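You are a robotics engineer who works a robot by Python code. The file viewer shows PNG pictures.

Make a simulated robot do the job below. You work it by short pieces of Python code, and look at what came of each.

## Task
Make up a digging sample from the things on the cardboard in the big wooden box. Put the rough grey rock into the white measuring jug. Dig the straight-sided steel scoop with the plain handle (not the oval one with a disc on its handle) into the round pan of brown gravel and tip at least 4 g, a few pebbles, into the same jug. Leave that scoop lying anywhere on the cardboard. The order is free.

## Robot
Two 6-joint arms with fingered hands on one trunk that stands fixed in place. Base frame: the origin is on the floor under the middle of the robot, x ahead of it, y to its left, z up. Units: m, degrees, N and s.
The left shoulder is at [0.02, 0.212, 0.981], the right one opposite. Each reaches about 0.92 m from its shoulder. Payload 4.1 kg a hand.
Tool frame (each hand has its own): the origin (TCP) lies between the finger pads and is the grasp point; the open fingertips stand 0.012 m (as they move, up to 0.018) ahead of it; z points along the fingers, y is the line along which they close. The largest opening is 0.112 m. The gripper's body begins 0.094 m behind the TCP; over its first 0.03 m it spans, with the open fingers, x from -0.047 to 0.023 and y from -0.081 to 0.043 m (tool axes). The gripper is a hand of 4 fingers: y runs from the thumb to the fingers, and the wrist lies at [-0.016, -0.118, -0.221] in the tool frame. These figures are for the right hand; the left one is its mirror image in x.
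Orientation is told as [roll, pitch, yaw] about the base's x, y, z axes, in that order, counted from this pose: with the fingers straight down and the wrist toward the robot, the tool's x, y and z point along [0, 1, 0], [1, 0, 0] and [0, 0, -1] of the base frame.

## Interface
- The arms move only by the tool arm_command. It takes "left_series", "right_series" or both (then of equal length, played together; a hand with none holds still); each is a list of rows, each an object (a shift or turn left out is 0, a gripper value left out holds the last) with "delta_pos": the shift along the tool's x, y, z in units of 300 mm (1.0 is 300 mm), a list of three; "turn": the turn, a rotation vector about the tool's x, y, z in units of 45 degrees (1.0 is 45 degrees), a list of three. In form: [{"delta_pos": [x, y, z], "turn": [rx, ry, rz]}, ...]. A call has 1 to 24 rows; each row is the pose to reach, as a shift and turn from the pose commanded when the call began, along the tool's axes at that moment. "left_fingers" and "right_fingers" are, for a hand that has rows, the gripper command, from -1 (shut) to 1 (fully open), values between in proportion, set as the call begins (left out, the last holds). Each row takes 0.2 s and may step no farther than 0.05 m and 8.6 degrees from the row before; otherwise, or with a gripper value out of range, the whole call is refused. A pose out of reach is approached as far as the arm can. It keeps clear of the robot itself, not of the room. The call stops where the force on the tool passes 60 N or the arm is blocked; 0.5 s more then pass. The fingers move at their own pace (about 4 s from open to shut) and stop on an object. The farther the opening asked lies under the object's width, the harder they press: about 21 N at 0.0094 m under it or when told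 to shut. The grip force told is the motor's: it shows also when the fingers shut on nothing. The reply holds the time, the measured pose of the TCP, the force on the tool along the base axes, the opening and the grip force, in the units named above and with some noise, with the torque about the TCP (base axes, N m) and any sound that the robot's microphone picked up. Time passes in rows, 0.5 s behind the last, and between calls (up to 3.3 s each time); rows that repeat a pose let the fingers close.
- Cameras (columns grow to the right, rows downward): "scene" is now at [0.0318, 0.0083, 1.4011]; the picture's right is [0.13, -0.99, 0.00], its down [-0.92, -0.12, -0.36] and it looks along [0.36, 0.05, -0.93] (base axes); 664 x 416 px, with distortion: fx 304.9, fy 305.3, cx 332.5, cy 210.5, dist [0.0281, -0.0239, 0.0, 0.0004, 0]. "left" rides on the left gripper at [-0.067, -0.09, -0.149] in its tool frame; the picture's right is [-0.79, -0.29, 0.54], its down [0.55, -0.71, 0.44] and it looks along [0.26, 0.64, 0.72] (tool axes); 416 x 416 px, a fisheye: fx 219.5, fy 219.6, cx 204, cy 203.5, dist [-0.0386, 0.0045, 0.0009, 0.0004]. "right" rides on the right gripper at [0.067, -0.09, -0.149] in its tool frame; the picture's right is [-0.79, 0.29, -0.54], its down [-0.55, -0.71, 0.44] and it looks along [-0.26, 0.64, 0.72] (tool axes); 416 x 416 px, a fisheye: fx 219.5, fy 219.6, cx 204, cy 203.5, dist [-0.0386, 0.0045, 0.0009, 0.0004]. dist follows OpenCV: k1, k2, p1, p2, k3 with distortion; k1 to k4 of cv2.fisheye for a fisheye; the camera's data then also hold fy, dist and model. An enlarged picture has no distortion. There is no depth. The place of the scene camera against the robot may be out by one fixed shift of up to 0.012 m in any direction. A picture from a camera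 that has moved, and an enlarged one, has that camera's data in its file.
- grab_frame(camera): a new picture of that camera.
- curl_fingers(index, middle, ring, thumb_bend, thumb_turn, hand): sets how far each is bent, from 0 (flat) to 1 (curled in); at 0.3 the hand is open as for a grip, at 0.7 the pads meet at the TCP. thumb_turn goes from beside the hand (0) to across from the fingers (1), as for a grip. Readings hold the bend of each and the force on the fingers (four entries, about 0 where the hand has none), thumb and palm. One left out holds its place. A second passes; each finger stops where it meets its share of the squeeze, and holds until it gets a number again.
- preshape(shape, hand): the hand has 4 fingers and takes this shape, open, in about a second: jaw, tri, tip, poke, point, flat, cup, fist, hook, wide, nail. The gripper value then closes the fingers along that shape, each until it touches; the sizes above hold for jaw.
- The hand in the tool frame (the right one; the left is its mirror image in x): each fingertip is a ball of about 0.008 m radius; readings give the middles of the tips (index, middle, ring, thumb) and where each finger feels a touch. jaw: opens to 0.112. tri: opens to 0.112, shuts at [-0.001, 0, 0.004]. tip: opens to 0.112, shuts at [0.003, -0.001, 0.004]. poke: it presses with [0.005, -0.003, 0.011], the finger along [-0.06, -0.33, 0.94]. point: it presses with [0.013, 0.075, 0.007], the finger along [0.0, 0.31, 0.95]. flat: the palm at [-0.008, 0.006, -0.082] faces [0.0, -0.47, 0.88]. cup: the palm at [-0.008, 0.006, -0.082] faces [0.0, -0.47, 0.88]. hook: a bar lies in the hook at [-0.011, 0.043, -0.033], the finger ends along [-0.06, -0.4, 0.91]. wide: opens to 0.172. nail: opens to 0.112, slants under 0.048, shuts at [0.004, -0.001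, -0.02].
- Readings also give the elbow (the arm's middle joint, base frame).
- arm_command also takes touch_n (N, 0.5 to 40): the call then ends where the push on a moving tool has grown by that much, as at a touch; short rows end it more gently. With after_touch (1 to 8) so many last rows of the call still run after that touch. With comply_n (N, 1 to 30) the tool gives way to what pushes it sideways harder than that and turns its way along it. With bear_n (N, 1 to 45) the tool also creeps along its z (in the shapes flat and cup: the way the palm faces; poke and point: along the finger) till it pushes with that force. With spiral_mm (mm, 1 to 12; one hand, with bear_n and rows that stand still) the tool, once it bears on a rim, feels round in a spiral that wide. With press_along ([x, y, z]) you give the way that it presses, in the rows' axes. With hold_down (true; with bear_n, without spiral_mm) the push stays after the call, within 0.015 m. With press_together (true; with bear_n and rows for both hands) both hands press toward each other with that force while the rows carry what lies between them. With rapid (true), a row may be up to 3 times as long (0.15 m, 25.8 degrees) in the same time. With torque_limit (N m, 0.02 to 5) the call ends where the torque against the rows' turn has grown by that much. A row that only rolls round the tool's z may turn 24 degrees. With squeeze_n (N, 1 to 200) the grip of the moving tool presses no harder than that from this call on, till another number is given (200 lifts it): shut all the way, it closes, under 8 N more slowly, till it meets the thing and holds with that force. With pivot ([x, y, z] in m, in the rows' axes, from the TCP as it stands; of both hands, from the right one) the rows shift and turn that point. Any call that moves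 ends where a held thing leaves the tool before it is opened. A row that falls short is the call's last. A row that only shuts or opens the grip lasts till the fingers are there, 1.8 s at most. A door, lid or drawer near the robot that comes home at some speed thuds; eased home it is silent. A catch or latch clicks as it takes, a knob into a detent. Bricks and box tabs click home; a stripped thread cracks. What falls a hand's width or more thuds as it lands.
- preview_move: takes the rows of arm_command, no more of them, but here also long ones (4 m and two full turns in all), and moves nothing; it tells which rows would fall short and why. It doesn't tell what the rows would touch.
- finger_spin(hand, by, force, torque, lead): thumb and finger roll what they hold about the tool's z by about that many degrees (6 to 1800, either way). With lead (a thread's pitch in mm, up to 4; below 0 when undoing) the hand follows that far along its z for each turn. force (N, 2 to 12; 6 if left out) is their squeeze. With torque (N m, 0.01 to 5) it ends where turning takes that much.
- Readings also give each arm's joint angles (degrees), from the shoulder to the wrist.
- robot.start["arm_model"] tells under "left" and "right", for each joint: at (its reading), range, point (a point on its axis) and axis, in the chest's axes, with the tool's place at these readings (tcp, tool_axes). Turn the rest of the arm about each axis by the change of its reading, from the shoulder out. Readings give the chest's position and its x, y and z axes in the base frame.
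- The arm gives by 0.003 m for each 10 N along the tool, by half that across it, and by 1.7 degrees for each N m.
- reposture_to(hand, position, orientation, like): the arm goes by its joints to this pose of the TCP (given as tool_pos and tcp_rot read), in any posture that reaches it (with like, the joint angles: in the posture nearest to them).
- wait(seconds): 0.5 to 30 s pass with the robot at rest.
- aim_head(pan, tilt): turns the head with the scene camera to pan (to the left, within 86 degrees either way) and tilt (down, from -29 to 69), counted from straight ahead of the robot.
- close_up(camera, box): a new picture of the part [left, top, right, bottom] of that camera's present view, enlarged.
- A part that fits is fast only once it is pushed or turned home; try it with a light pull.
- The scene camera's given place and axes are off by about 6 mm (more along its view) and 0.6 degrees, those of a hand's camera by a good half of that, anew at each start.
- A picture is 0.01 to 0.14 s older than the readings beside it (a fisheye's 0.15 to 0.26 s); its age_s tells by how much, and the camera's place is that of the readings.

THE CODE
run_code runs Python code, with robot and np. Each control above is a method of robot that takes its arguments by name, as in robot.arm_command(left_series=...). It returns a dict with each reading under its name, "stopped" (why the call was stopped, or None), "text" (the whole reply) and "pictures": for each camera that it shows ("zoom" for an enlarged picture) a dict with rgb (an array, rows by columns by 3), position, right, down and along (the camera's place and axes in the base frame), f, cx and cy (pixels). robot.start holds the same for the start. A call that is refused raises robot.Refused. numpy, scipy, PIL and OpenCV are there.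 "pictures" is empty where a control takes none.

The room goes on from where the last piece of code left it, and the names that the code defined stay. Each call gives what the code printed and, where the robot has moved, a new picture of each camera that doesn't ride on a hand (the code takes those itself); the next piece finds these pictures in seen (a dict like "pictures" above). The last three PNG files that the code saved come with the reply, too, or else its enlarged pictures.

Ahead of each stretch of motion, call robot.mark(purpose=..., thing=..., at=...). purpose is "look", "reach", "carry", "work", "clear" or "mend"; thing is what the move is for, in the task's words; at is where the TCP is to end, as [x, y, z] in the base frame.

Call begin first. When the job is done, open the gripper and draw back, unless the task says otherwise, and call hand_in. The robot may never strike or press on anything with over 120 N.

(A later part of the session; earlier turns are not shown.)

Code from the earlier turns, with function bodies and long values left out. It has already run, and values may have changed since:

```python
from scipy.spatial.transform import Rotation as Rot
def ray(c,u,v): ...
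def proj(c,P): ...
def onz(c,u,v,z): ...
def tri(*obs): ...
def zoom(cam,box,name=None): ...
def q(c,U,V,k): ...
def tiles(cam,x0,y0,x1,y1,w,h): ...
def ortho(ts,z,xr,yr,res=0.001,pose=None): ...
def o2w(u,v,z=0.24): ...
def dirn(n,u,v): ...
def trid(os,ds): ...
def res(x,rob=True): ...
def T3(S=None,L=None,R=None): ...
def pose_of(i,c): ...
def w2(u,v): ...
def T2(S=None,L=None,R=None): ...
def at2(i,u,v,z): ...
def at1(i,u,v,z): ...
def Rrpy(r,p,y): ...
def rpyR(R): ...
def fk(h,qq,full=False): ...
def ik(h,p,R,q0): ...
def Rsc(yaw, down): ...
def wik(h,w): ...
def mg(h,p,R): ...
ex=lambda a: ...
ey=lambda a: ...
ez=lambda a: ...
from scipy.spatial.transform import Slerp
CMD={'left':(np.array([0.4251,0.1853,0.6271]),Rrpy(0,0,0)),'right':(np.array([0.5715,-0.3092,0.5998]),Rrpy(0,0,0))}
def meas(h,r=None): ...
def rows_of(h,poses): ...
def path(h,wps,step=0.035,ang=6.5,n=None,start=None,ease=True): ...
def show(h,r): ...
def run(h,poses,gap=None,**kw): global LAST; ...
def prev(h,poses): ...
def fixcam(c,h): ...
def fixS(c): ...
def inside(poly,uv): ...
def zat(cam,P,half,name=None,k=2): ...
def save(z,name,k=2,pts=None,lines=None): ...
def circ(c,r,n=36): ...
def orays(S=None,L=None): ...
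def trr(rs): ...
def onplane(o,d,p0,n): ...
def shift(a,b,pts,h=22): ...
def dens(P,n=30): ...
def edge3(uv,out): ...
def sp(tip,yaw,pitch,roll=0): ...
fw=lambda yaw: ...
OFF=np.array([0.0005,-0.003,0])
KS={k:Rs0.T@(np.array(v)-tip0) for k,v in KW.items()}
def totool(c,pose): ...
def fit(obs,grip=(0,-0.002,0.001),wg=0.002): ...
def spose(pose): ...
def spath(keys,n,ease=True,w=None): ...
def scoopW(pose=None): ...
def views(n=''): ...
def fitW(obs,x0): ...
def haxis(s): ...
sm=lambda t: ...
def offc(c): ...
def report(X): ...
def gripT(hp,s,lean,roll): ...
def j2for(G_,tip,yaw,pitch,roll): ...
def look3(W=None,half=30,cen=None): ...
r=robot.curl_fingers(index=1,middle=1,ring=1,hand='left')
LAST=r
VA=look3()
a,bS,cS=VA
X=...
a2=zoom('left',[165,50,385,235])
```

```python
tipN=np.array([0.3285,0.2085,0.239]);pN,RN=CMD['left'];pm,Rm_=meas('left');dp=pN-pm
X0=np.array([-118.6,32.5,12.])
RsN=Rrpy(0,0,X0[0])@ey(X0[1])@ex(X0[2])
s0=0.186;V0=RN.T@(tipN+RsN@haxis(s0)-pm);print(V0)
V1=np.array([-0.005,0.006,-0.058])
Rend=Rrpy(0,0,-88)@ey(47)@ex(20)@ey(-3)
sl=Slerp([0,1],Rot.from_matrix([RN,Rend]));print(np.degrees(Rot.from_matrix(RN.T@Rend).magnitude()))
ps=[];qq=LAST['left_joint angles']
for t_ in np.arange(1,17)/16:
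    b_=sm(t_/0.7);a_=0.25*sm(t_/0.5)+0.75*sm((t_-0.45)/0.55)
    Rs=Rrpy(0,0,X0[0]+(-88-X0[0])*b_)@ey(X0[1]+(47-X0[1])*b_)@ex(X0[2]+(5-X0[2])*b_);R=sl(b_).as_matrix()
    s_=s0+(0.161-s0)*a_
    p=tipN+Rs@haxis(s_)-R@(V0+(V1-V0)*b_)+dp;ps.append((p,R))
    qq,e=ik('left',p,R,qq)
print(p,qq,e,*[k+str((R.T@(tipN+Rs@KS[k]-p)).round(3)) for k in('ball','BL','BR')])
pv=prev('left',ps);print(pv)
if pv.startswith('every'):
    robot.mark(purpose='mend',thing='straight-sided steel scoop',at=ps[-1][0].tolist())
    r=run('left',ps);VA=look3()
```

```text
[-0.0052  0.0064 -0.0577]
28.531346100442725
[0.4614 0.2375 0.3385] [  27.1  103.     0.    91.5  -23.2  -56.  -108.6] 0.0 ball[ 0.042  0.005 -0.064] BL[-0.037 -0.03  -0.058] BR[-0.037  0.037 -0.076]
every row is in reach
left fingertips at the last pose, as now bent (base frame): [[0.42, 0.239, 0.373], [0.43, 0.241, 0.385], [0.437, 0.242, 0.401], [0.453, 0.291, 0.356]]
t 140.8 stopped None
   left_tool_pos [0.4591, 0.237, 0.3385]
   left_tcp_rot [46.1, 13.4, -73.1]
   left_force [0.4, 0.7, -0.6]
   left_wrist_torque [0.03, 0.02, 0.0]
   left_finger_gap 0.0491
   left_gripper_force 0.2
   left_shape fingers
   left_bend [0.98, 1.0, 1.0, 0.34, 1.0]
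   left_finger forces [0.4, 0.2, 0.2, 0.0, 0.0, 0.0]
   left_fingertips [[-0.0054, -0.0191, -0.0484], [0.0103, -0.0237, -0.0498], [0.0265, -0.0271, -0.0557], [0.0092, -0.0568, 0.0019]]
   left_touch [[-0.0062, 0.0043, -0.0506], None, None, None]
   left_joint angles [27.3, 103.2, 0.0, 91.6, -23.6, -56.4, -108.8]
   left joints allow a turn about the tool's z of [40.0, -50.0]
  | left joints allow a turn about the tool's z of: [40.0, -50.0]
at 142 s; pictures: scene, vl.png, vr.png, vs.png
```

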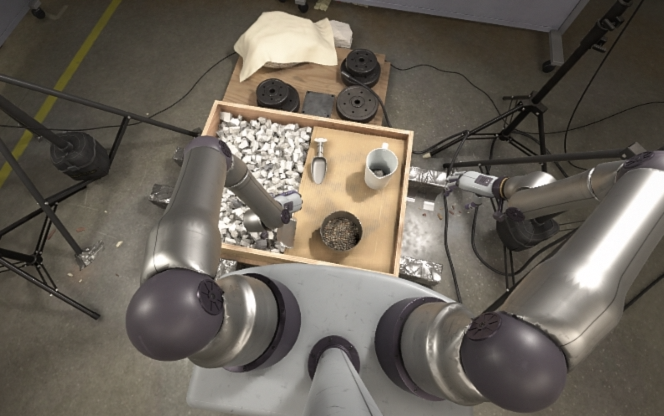

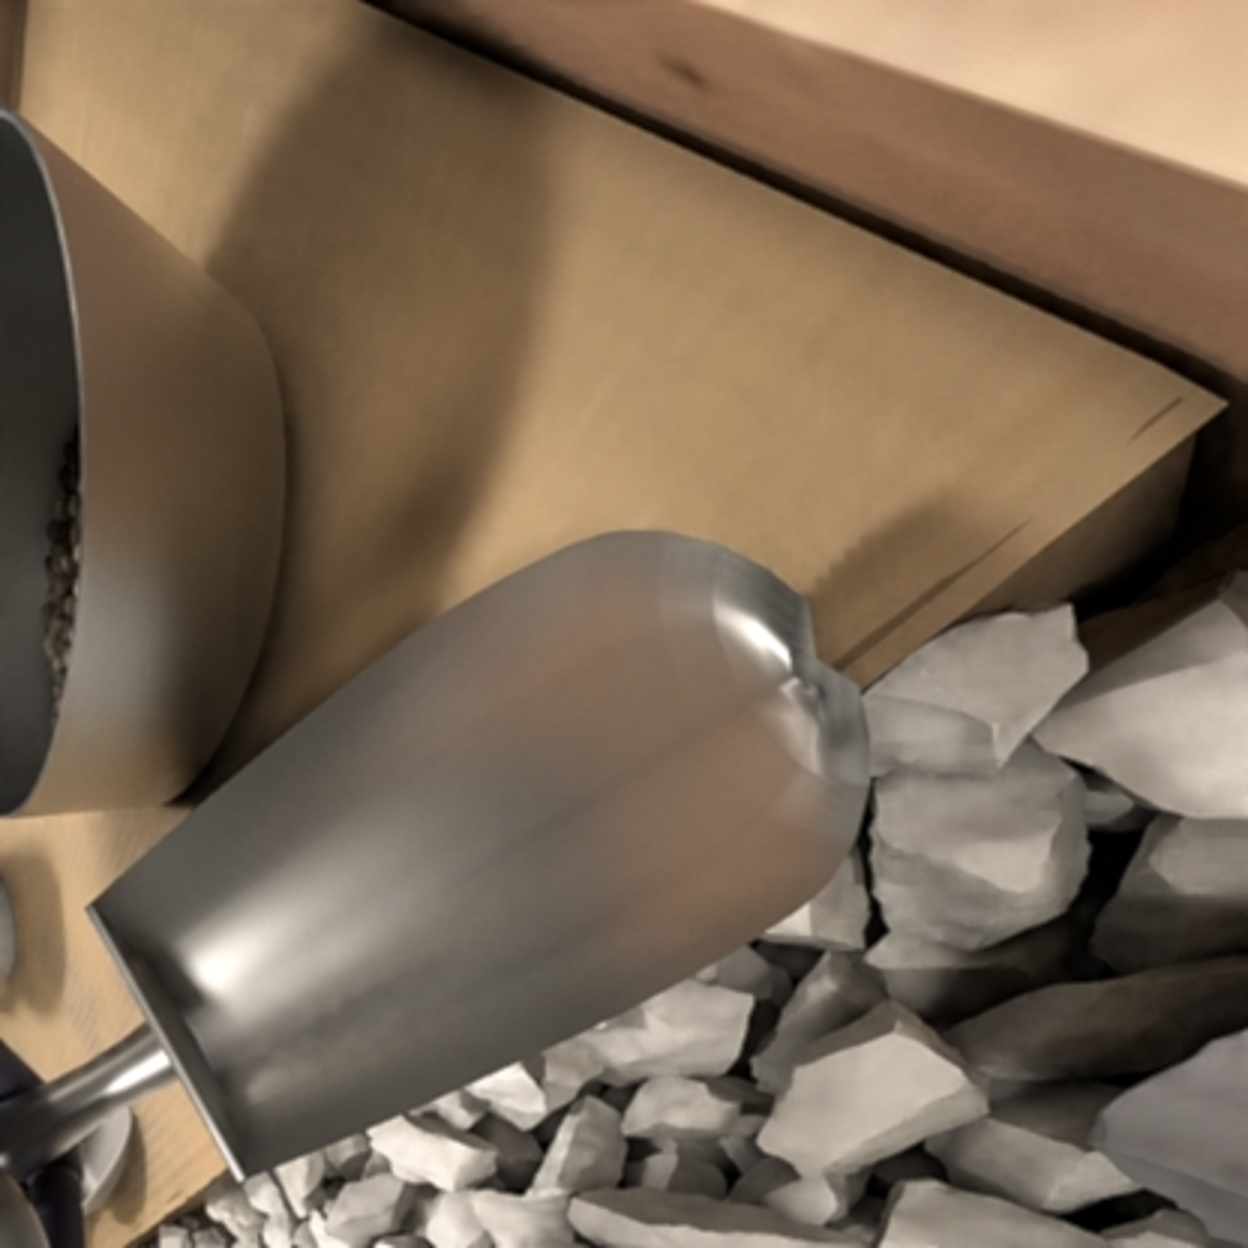

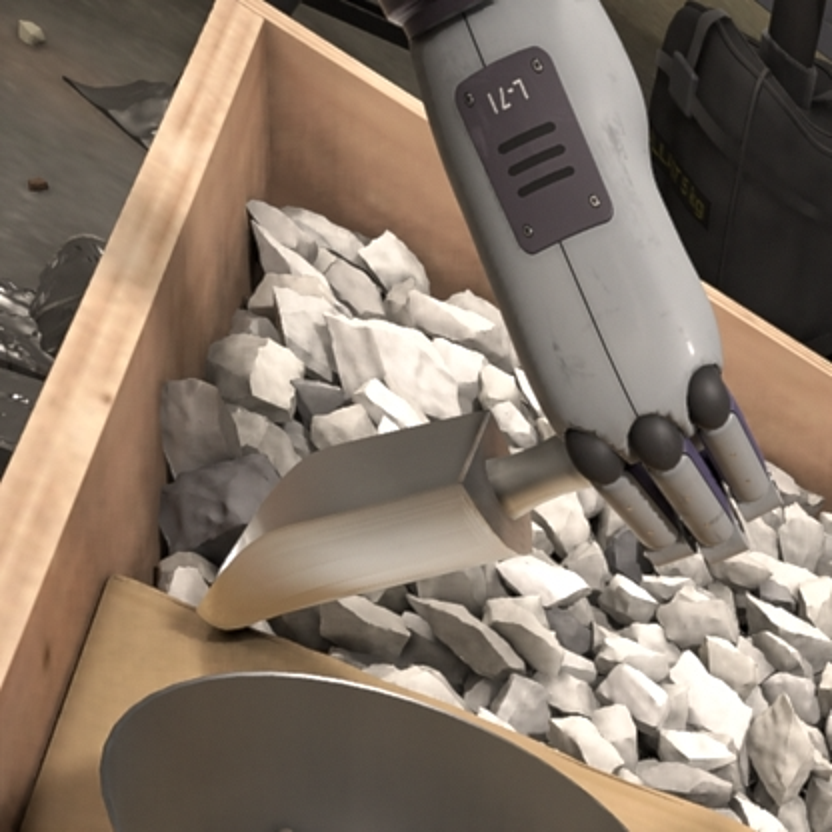

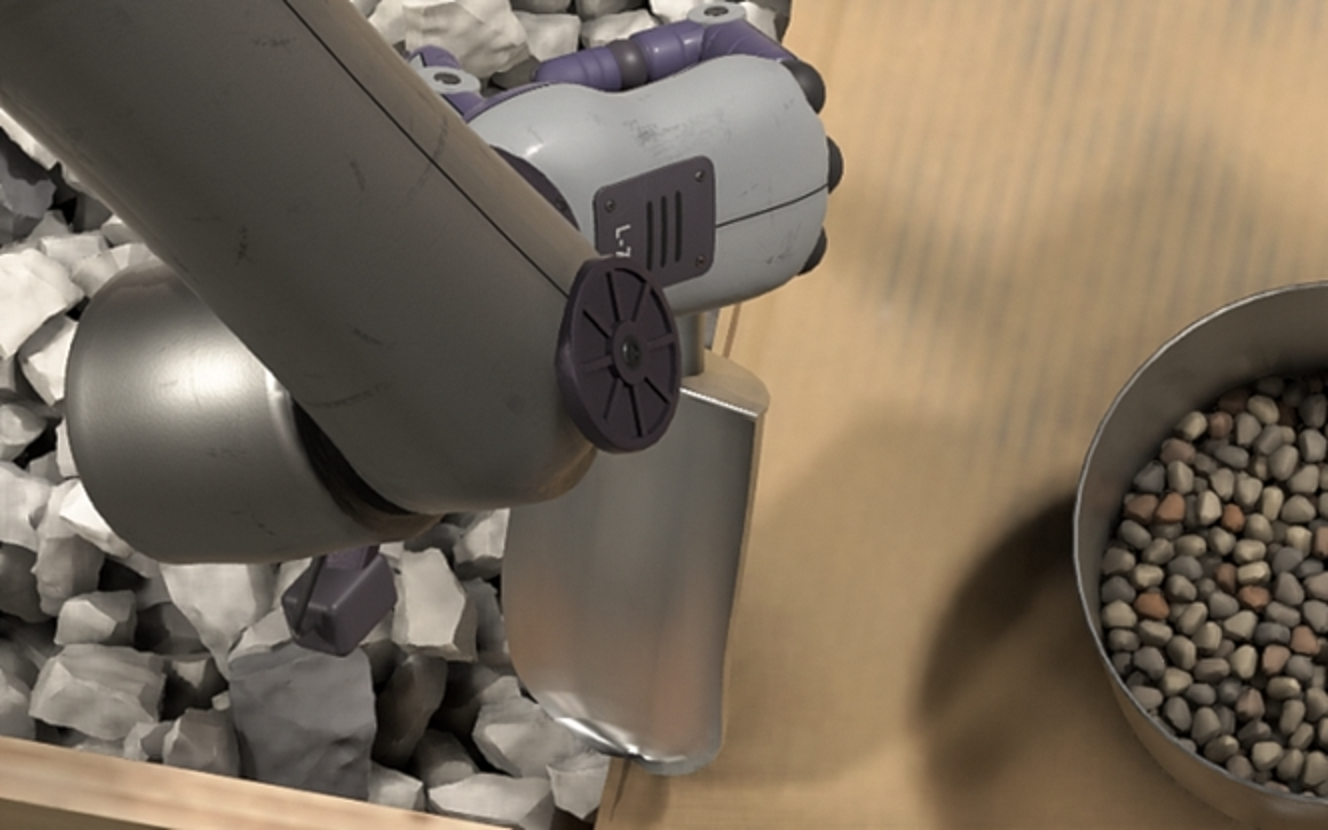

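```python
a,bS,cS=VA
X=fitW([('BL',ray(*q(a,240,1179,3)),.001),('BR',ray(*q(a,89,908,3)),.001),('tip',ray(*q(a,828,650,3)),.002),('BR',ray(*q(bS,460,484,2)),.002),('BL',ray(*q(bS,488,412,2)),.002),('BR',ray(*q(cS,757,415,2)),.002),('tip',ray(*q(cS,622,758,2)),.002)],X);report(X)
a2=zoom('left',[165,50,385,235]);shift(a['rgb'],a2['rgb'],dict(tip=(270,222),BL=(80,385)))
D2=zat('right',X[:3],12,'d2',2)
D3=zat('scene',X[:3],14,'d3',1)
```

```text
tip,yaw,pitch,roll [  0.2896   0.2167   0.2384 -94.6139  37.8182  -5.0359] res [0.3762 0.8056 1.0925 0.9033 1.0536 1.0658 1.086 ]
BL [0.377  0.2478 0.3422] tool [-0.0554 -0.0341 -0.0514]
BR [0.3679 0.1787 0.3475] tool [-0.061   0.0264 -0.0859]
tip [0.2896 0.2167 0.2384] tool [-0.1917 -0.0059 -0.0488]
grip [0.4001 0.2104 0.3526] tool [-0.0333  0.0048 -0.0571]
ball [0.4384 0.208  0.387 ] tool [ 0.0181  0.0099 -0.0566]
[[ 0.9878 -0.088  -0.1288]
 [ 0.1397  0.8662  0.4797]
 [ 0.0694 -0.4918  0.8679]]
tip 4.25 -5.5 0.86
BL -0.25 -0.5 0.89
at 146 s; pictures: d2.png, d3.png
```

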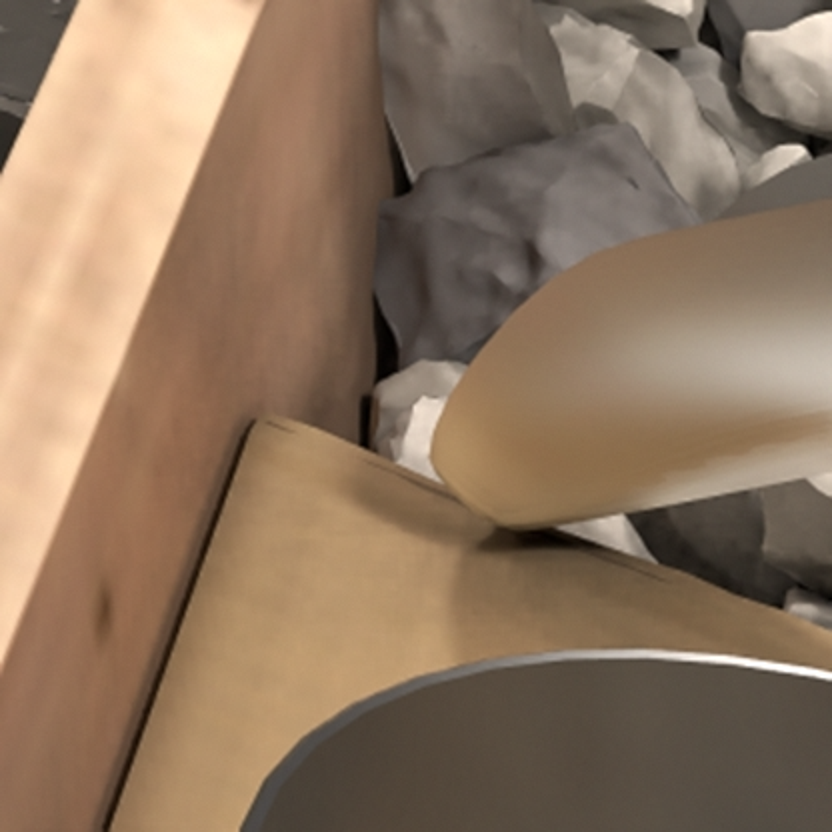

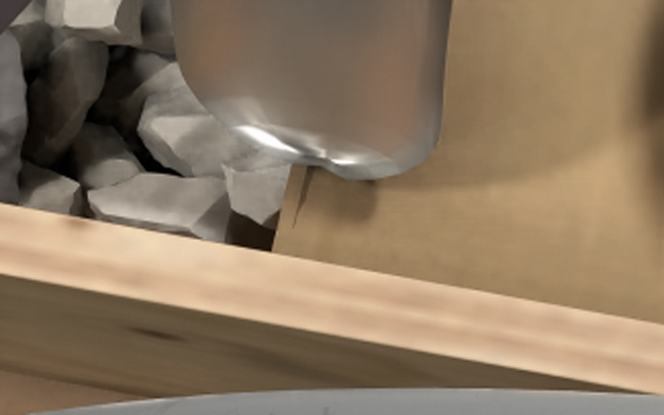

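```python
robot.mark(purpose='look',thing='straight-sided steel scoop',at=CMD['right'][0].tolist())
r=robot.preshape(shape='hook',hand='right');print(r['right_bend'],r['right_fingertips'],r['right_finger_gap'])
r=robot.arm_command(right_series=[{}]*18,right_fingers=-1);LAST=r;show('right',r);print(r['left_finger forces'],r.get('left_touch'))
a2=zoom('left',[165,50,385,235]);shift(a['rgb'],a2['rgb'],dict(tip=(270,222),BL=(80,385)))
G=robot.grab_frame(camera='right')['pictures']['right'];save(G,'g',2)
D3=zat('scene',meas('right')[0]+[0,0,0.05],20,'d3',1)
```

```text
[0.42, 0.35, 0.41, 0.75, 0.15] [[0.0109, 0.0501, -0.0071], [-0.0112, 0.057, 0.0006], [-0.0328, 0.0498, -0.0067], [0.0542, 0.0539, -0.0471]] 0.04
t 153.6 stopped None
   right_tool_pos [0.4676, -0.351, 0.4803]
   right_tcp_rot [0.0, -0.2, 54.8]
   right_force [0.4, 0.9, -0.5]
   right_mean force [-0.08, 0.09, 0.09]
   right_wrist_torque [0.02, 0.02, 0.01]
   right_finger_gap 0.0002
   right_gripper_force 13.7
   right_shape hook
   right_bend [1.0, 1.0, 0.98, 0.82, 0.13]
   right_finger forces [0.0, 0.0, 0.0, 0.0, 0.1, 0.0]
   right_fingertips [[0.0062, -0.0169, -0.0545], [-0.0115, -0.0177, -0.052], [-0.028, -0.0187, -0.0552], [0.0436, 0.0578, -0.0488]]
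   right_joint angles [40.0, 71.9, 0.0, 98.1, -92.6, -21.6, -4.0]
   right joints allow a turn about the tool's z of [0.0, 0.0]
[0.4, 0.0, 0.0, 0.1, 0.0, 0.1] None
tip 12.25 -14.0 0.8
BL 0.0 -0.75 0.81
at 155 s; pictures: scene, g.png, d3.png
```

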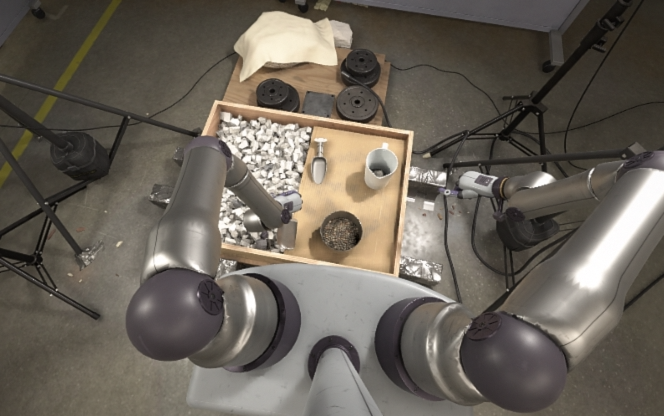

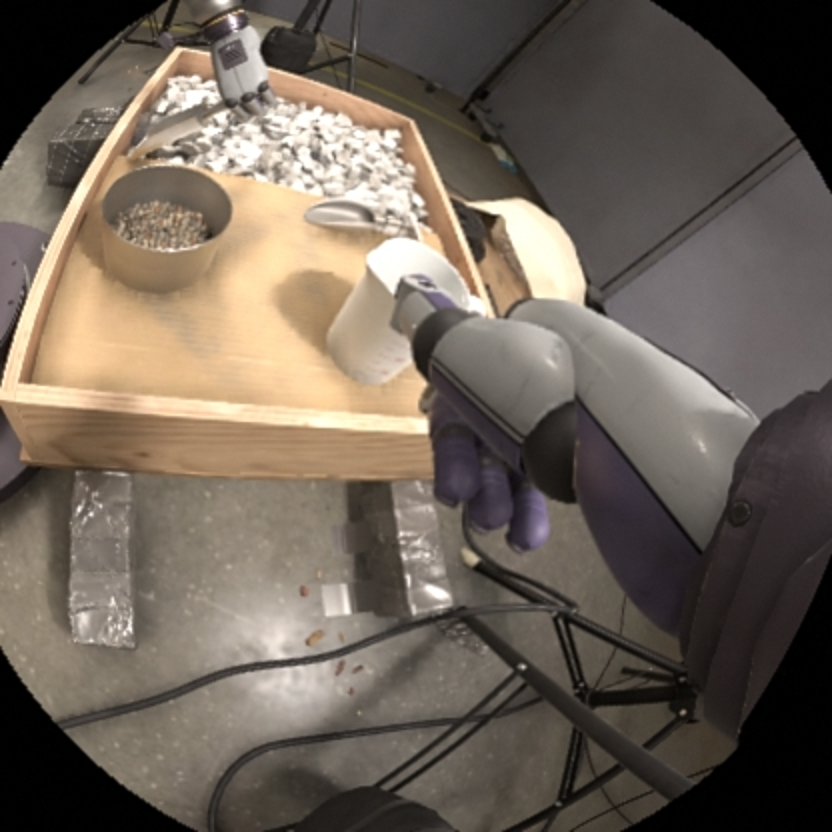

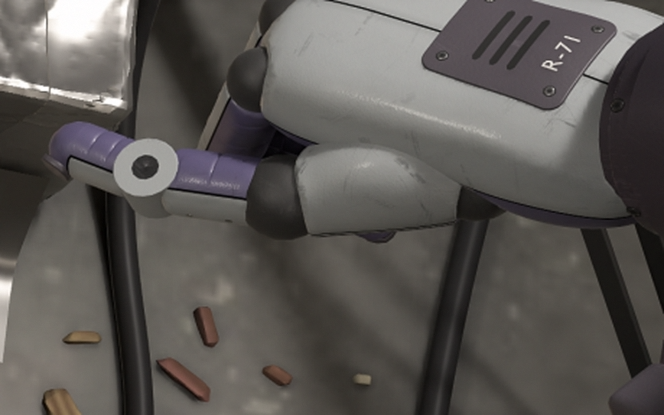

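```python
pN,RN=CMD['left']
tgt=pN+[-0.034,0.012,0.0];Rn=ez(5)@RN
robot.mark(purpose='mend',thing='straight-sided steel scoop',at=tgt.tolist())
r=run('left',path('left',[(pN+[-0.01,0.014,0],ez(4)@RN),(tgt,Rn)],n=9,ease=False),touch_n=2)
VA=look3()
```

```text
t 157.1 stopped None
   left_tool_pos [0.4267, 0.2486, 0.338]
   left_tcp_rot [46.0, 13.2, -67.9]
   left_force [1.3, 0.0, -0.1]
   left_wrist_torque [0.02, 0.01, 0.03]
   left_finger_gap 0.0481
   left_gripper_force 0.2
   left_shape fingers
   left_bend [1.0, 1.0, 1.0, 0.34, 1.0]
   left_finger forces [0.4, 0.0, 0.3, 0.0, 0.0, 0.1]
   left_fingertips [[-0.005, -0.0229, -0.0512], [0.0103, -0.0237, -0.0498], [0.027, -0.0278, -0.0572], [0.0079, -0.0533, 0.0022]]
   left_touch [[-0.007, 0.0021, -0.0537], None, None, None]
   left_joint angles [29.8, 103.8, 0.0, 96.3, -20.8, -63.3, -110.1]
   left joints allow a turn about the tool's z of [50.0, -50.0]
  | left joints allow a turn about the tool's z of: [50.0, -50.0]
at 159 s; pictures: scene, vl.png, vr.png, vs.png
```

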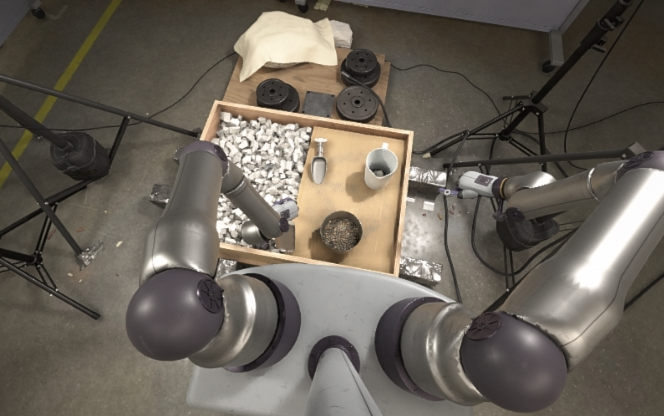

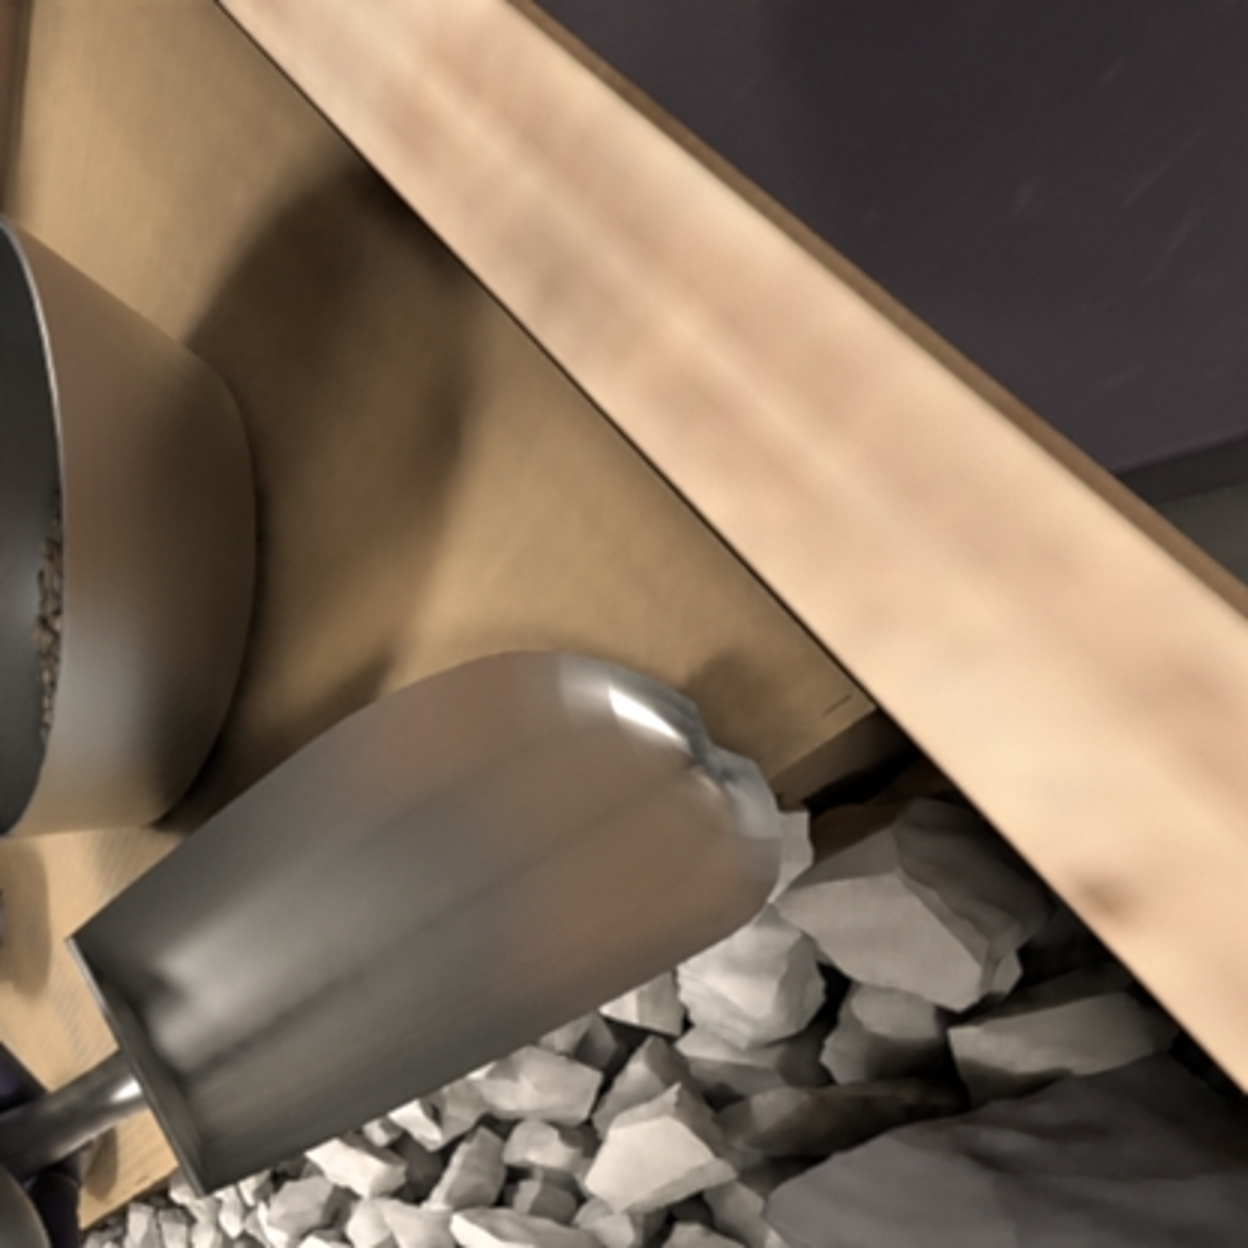

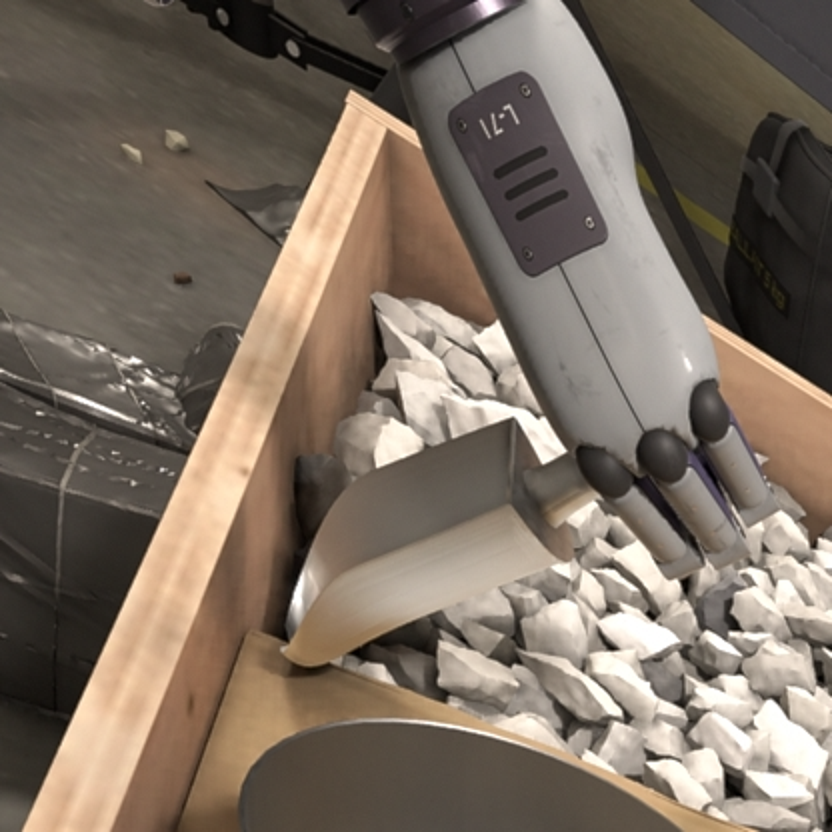

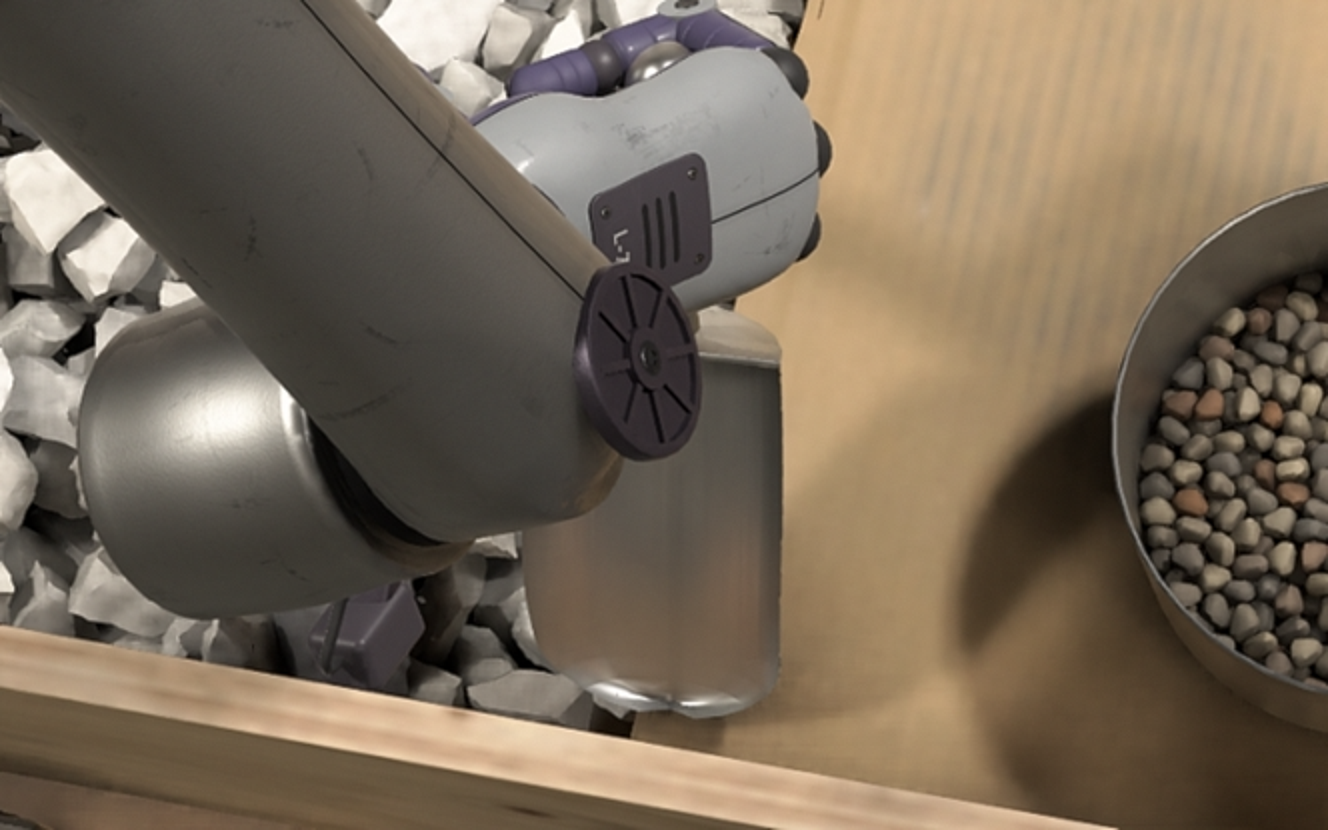

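```python
a,bS,cS=VA
X=fitW([('BL',ray(*q(a,200,1195,3)),.001),('BR',ray(*q(a,66,939,3)),.001),('tip',ray(*q(a,715,742,3)),.002),('BR',ray(*q(bS,513,503,2)),.002),('BL',ray(*q(bS,516,419,2)),.002),('BR',ray(*q(cS,780,364,2)),.002),('tip',ray(*q(cS,671,708,2)),.002)],X);report(X)
p,R=meas('right');Gf=fixcam(G,'right')
for n,u,v in(('mcp',(440,340),(280,195)),('base',(565,445),(480,195)),('tip',(417,288),(72,147))):
    P,e=tri(q(Gf,*u,2),(D3,*v));print(n,R.T@(P-p),e)
robot.mark(purpose='look',thing='straight-sided steel scoop',at=CMD['right'][0].tolist())
r=robot.curl_fingers(thumb_turn=0.62,thumb_bend=0.65,hand='right');LAST=r;show('right',r)
G=robot.grab_frame(camera='right')['pictures']['right'];save(G,'g',2)
D3=zat('scene',meas('right')[0]+[0,0,0.05],20,'d3',1)
```

```text
tip,yaw,pitch,roll [  0.2741   0.2117   0.2383 -88.0242  41.5487  -1.9614] res [0.6006 0.3853 0.698  0.4319 0.0923 0.473  0.6708]
BL [0.3491 0.2506 0.3489] tool [-0.0469 -0.0328 -0.0536]
BR [0.3502 0.1808 0.3511] tool [-0.0522  0.0302 -0.0836]
tip [0.2741 0.2117 0.2383] tool [-0.1815  0.0002 -0.0406]
grip [0.3769 0.2167 0.3595] tool [-0.0236  0.0056 -0.0581]
ball [0.4129 0.2184 0.3964] tool [ 0.0279  0.0089 -0.0605]
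[[ 0.9949 -0.0829 -0.0569]
 [ 0.0992  0.9002  0.4241]
 [ 0.0161 -0.4276  0.9038]]
mcp [ 0.0361  0.0099 -0.077 ] [0.0034, 0.0034]
base [ 0.0139 -0.0287 -0.1051] [0.0019, 0.0019]
tip [ 0.0451  0.0636 -0.0478] [0.0015, 0.0015]
t 160.2 stopped None
   right_tool_pos [0.4676, -0.351, 0.4803]
   right_tcp_rot [0.0, -0.2, 54.8]
   right_force [0.1, -1.0, -0.4]
   right_mean force [0.07, -0.07, -0.03]
   right_wrist_torque [-0.03, 0.01, 0.03]
   right_finger_gap 0.0734
   right_gripper_force 0.1
   right_shape fingers
   right_bend [1.0, 1.0, 1.0, 0.85, 0.15]
   right_finger forces [0.0, 0.0, 0.1, 0.0, 0.0, 0.0]
   right_fingertips [[0.006, -0.0224, -0.0651], [-0.0103, -0.0256, -0.0711], [-0.0269, -0.0289, -0.0725], [0.0622, 0.0418, -0.0436]]
   right_joint angles [40.0, 71.9, 0.0, 98.1, -92.6, -21.6, -4.0]
at 161 s; pictures: scene, g.png, d3.png
```

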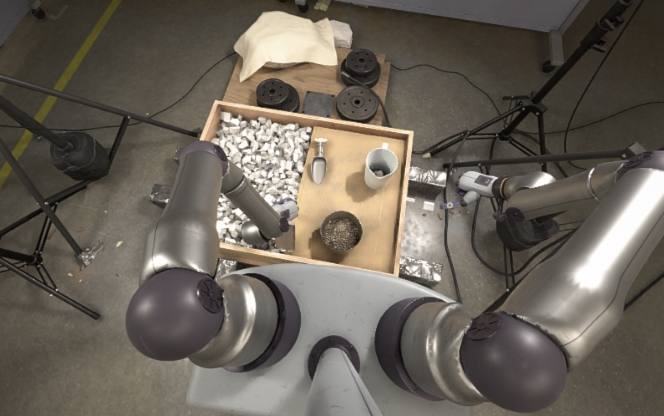

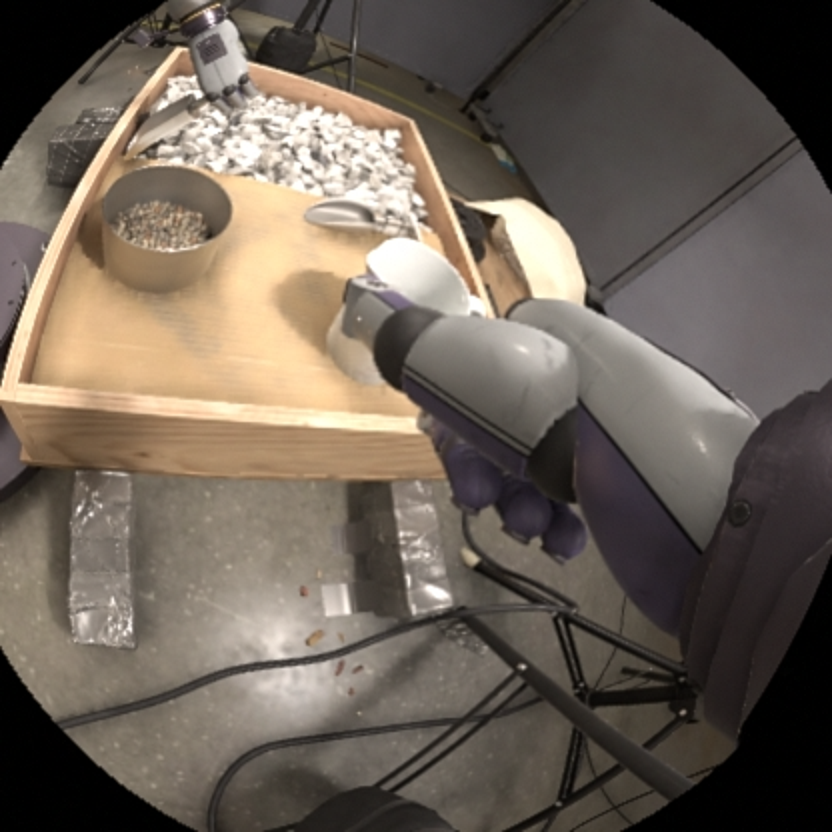

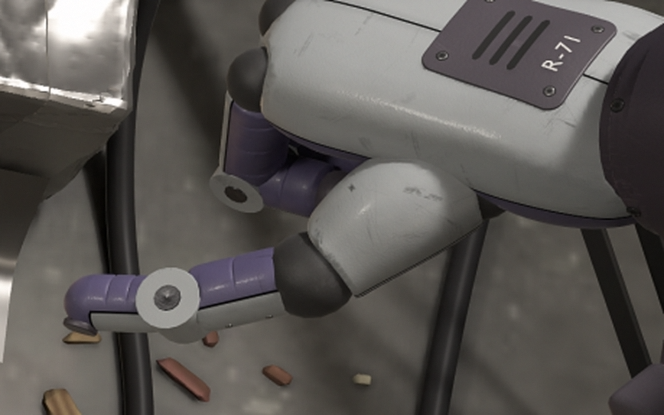

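```python
r=robot.preshape(shape='fist',hand='right');print(r['right_bend'],r['right_fingertips'],r['right_finger_gap'],r['right_gripper_force'])
try:
    r=robot.arm_command(right_series=[{}]*10,right_fingers=-1);LAST=r;show('right',r);print([l for l in r['text'].split('\n') if not l.startswith(('left_','right_'))])
except robot.Refused as e: print(e)
print(r['left_finger forces'],r.get('left_touch'),r['left_fingertips'])
a2=zoom('left',[165,50,385,235]);save(a2,'vl',2)
G=robot.grab_frame(camera='right')['pictures']['right'];save(G,'g',2)
D3=zat('scene',meas('right')[0]+[0,0,0.05],20,'d3',1)
```

```text
[0.96, 0.95, 0.97, 0.0, 0.35] [[0.0061, -0.017, -0.0434], [-0.0103, -0.022, -0.0409], [-0.0268, -0.0271, -0.0499], [0.034, 0.0338, -0.0231]] 0.0 0.1
t 168.7 stopped None
   right_tool_pos [0.4676, -0.351, 0.4803]
   right_tcp_rot [0.0, -0.2, 54.8]
   right_force [-0.6, -0.7, -0.3]
   right_mean force [-0.07, -0.09, 0.06]
   right_wrist_torque [-0.04, 0.01, -0.01]
   right_finger_gap 0.0
   right_gripper_force 0.1
   right_shape fist
   right_bend [0.97, 1.0, 1.0, 0.92, 0.82]
   right_finger forces [0.0, 0.0, 0.1, 0.0, 0.0, 0.1]
   right_fingertips [[0.0053, -0.0179, -0.0464], [-0.0117, -0.0239, -0.0498], [-0.0268, -0.0282, -0.0569], [0.0246, 0.0156, -0.0238]]
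   right_joint angles [40.0, 71.9, 0.0, 98.1, -92.6, -21.6, -4.0]
   right joints allow a turn about the tool's z of [0.0, 0.0]
['time_s: 168.7', "right joints allow a turn about the tool's z of: [0.0, 0.0]", 'chest position: [-0.0006, 0.0001, 0.9807]', 'chest axes: [[1.0, 0.0, 0.0], [0.0, 1.0, 0.0], [0.0, 0.0, 1.0]]', 'head pan, tilt: [7.7, 68.8]']
[0.3, 0.0, 0.1, 0.0, 0.0, 0.0] None [[-0.005, -0.0213, -0.0515], [0.0103, -0.0237, -0.0498], [0.0269, -0.0274, -0.0571], [0.0067, -0.0544, 0.0019]]
at 170 s; pictures: scene, vl.png, g.png, d3.png
```

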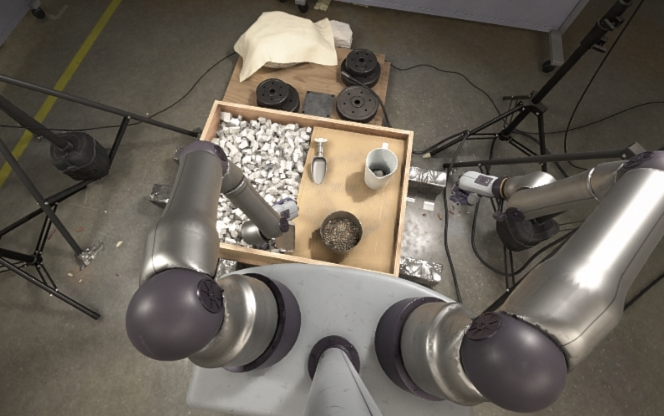

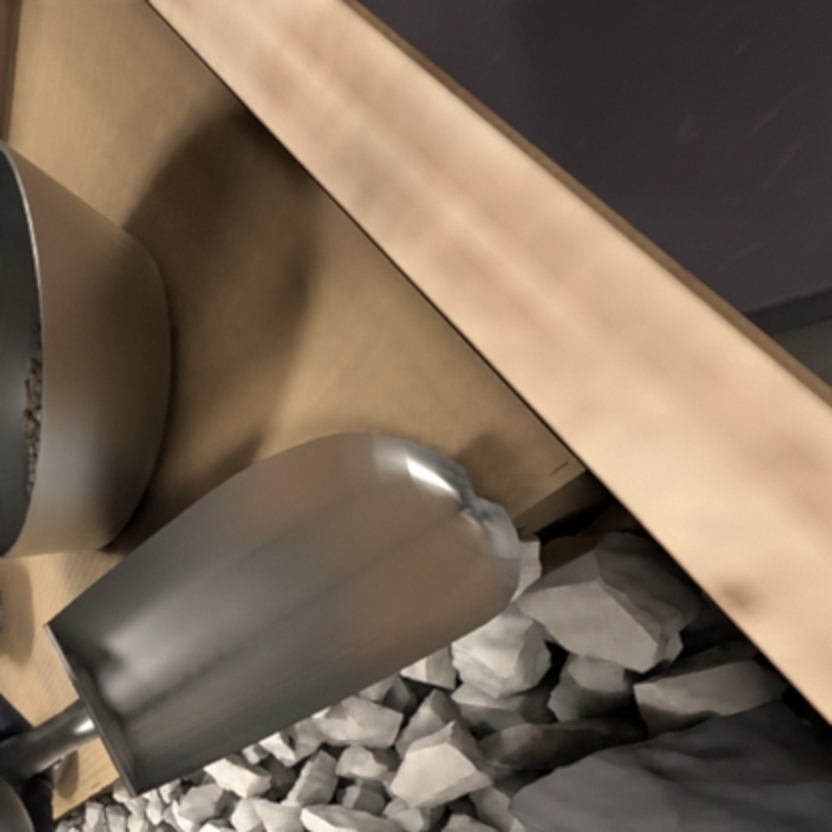

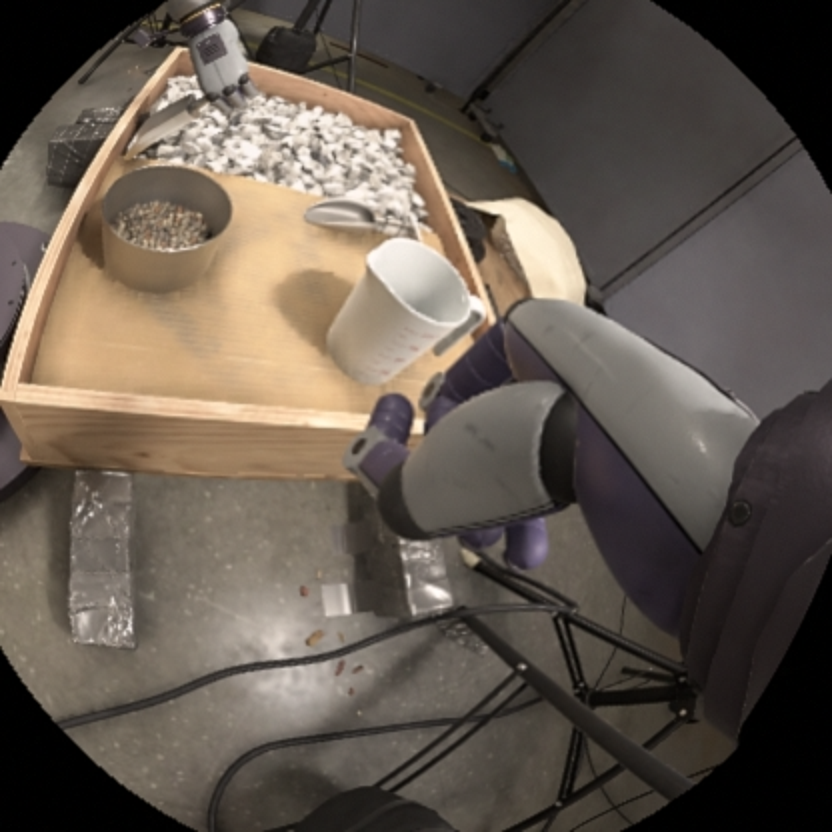

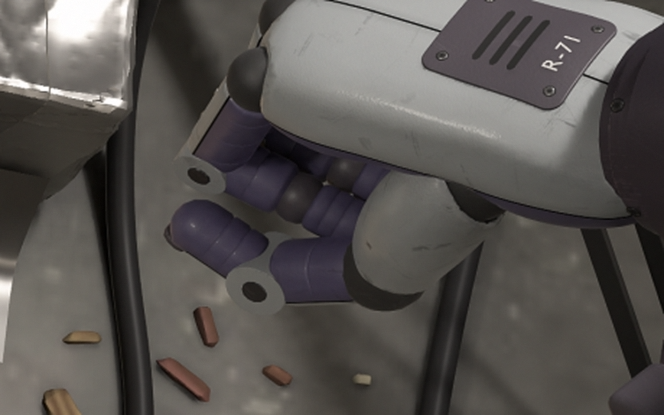

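```python
Gfist,Dfist=fixcam(G,'right'),D3
r=robot.curl_fingers(thumb_turn=0.5,thumb_bend=1.0,hand='right');LAST=r;show('right',r)
G=robot.grab_frame(camera='right')['pictures']['right'];save(G,'g',2)
p,R=meas('right');HL=np.array([p+R@np.array([x_,0.006,-0.058]) for x_ in np.arange(-0.03,0.051,0.01)])
save(fixcam(G,'right'),'g',2,HL)
D3=zat('scene',meas('right')[0]+[0,0,0.05],20);save(D3,'d3',2,HL)
```

```text
t 174.6 stopped None
   right_tool_pos [0.4676, -0.351, 0.4803]
   right_tcp_rot [0.0, -0.2, 54.8]
   right_force [0.2, 0.8, -0.7]
   right_mean force [-0.01, -0.25, -0.04]
   right_wrist_torque [0.0, 0.02, 0.04]
   right_finger_gap 0.0421
   right_gripper_force 0.0
   right_shape fingers
   right_bend [0.97, 1.0, 1.0, 0.98, 0.79]
   right_finger forces [0.0, 0.0, 0.1, 0.0, 0.1, 0.0]
   right_fingertips [[0.0053, -0.0179, -0.0464], [-0.0117, -0.0239, -0.0498], [-0.0268, -0.0282, -0.0569], [0.0259, 0.0362, -0.0391]]
   right_joint angles [40.0, 71.9, 0.0, 98.1, -92.6, -21.6, -4.0]
at 176 s; pictures: scene, g.png, d3.png
```

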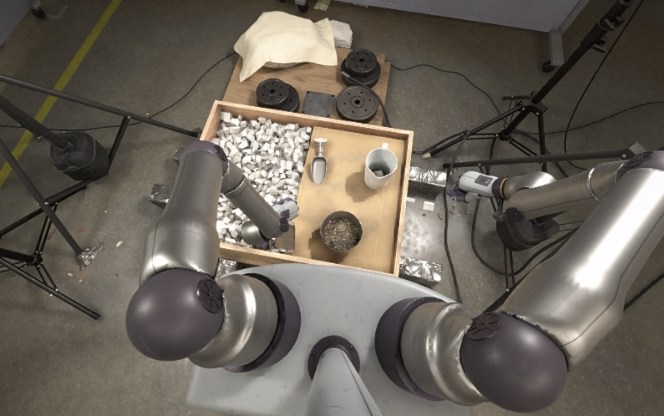

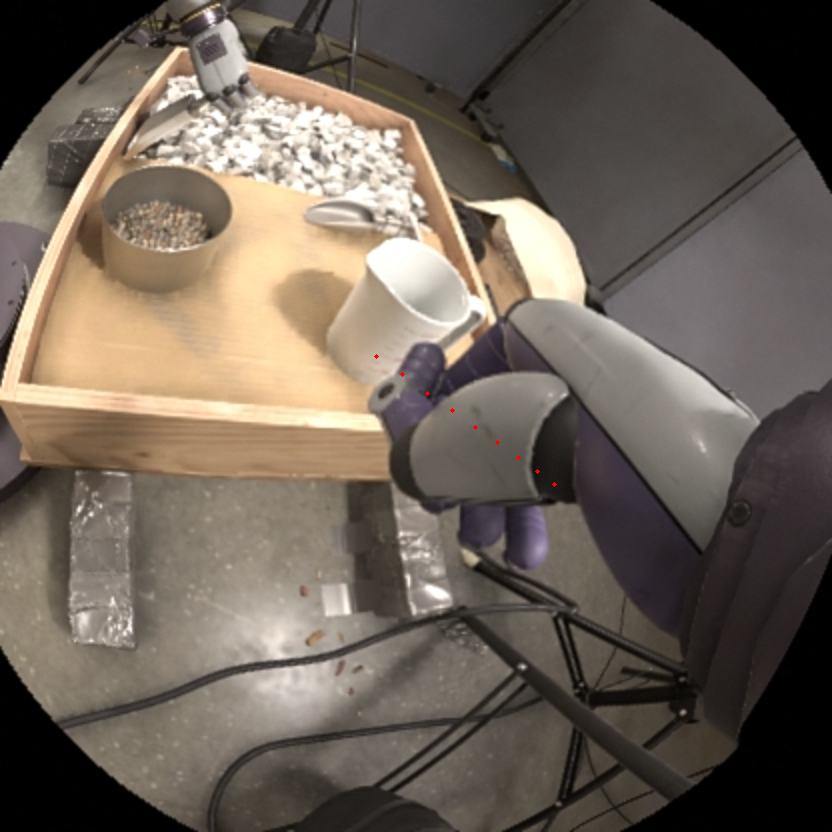

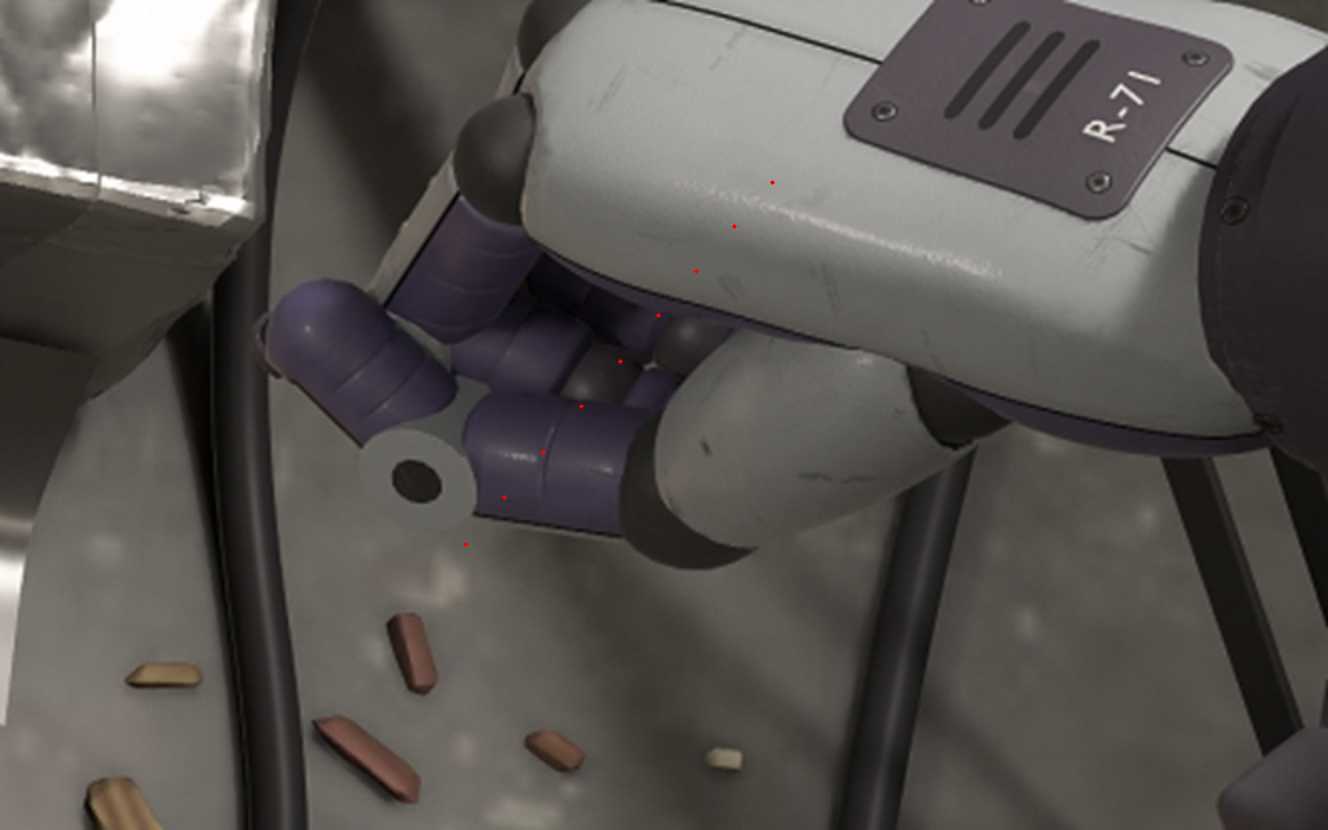

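```python
robot.mark(purpose='mend',thing='straight-sided steel scoop',at=CMD['left'][0].tolist())
r=robot.curl_fingers(thumb_turn=0.7,thumb_bend=0.55,hand='left');LAST=r;print(r['left_bend'],r['left_fingertips'],r['left_finger forces'],r.get('left_touch'),r['left_gripper_force'])
G=robot.grab_frame(camera='left')['pictures']['left'];save(G,'g',2)
```

```text
[1.0, 1.0, 1.0, 0.35, 1.0] [[-0.005, -0.0213, -0.0515], [0.0103, -0.0237, -0.0498], [0.0269, -0.0274, -0.0571], [-0.0042, -0.0411, 0.0045]] [0.3, 0.1, 0.2, 0.1, 0.0, 0.0] None 0.1
at 177 s; pictures: scene, g.png
```

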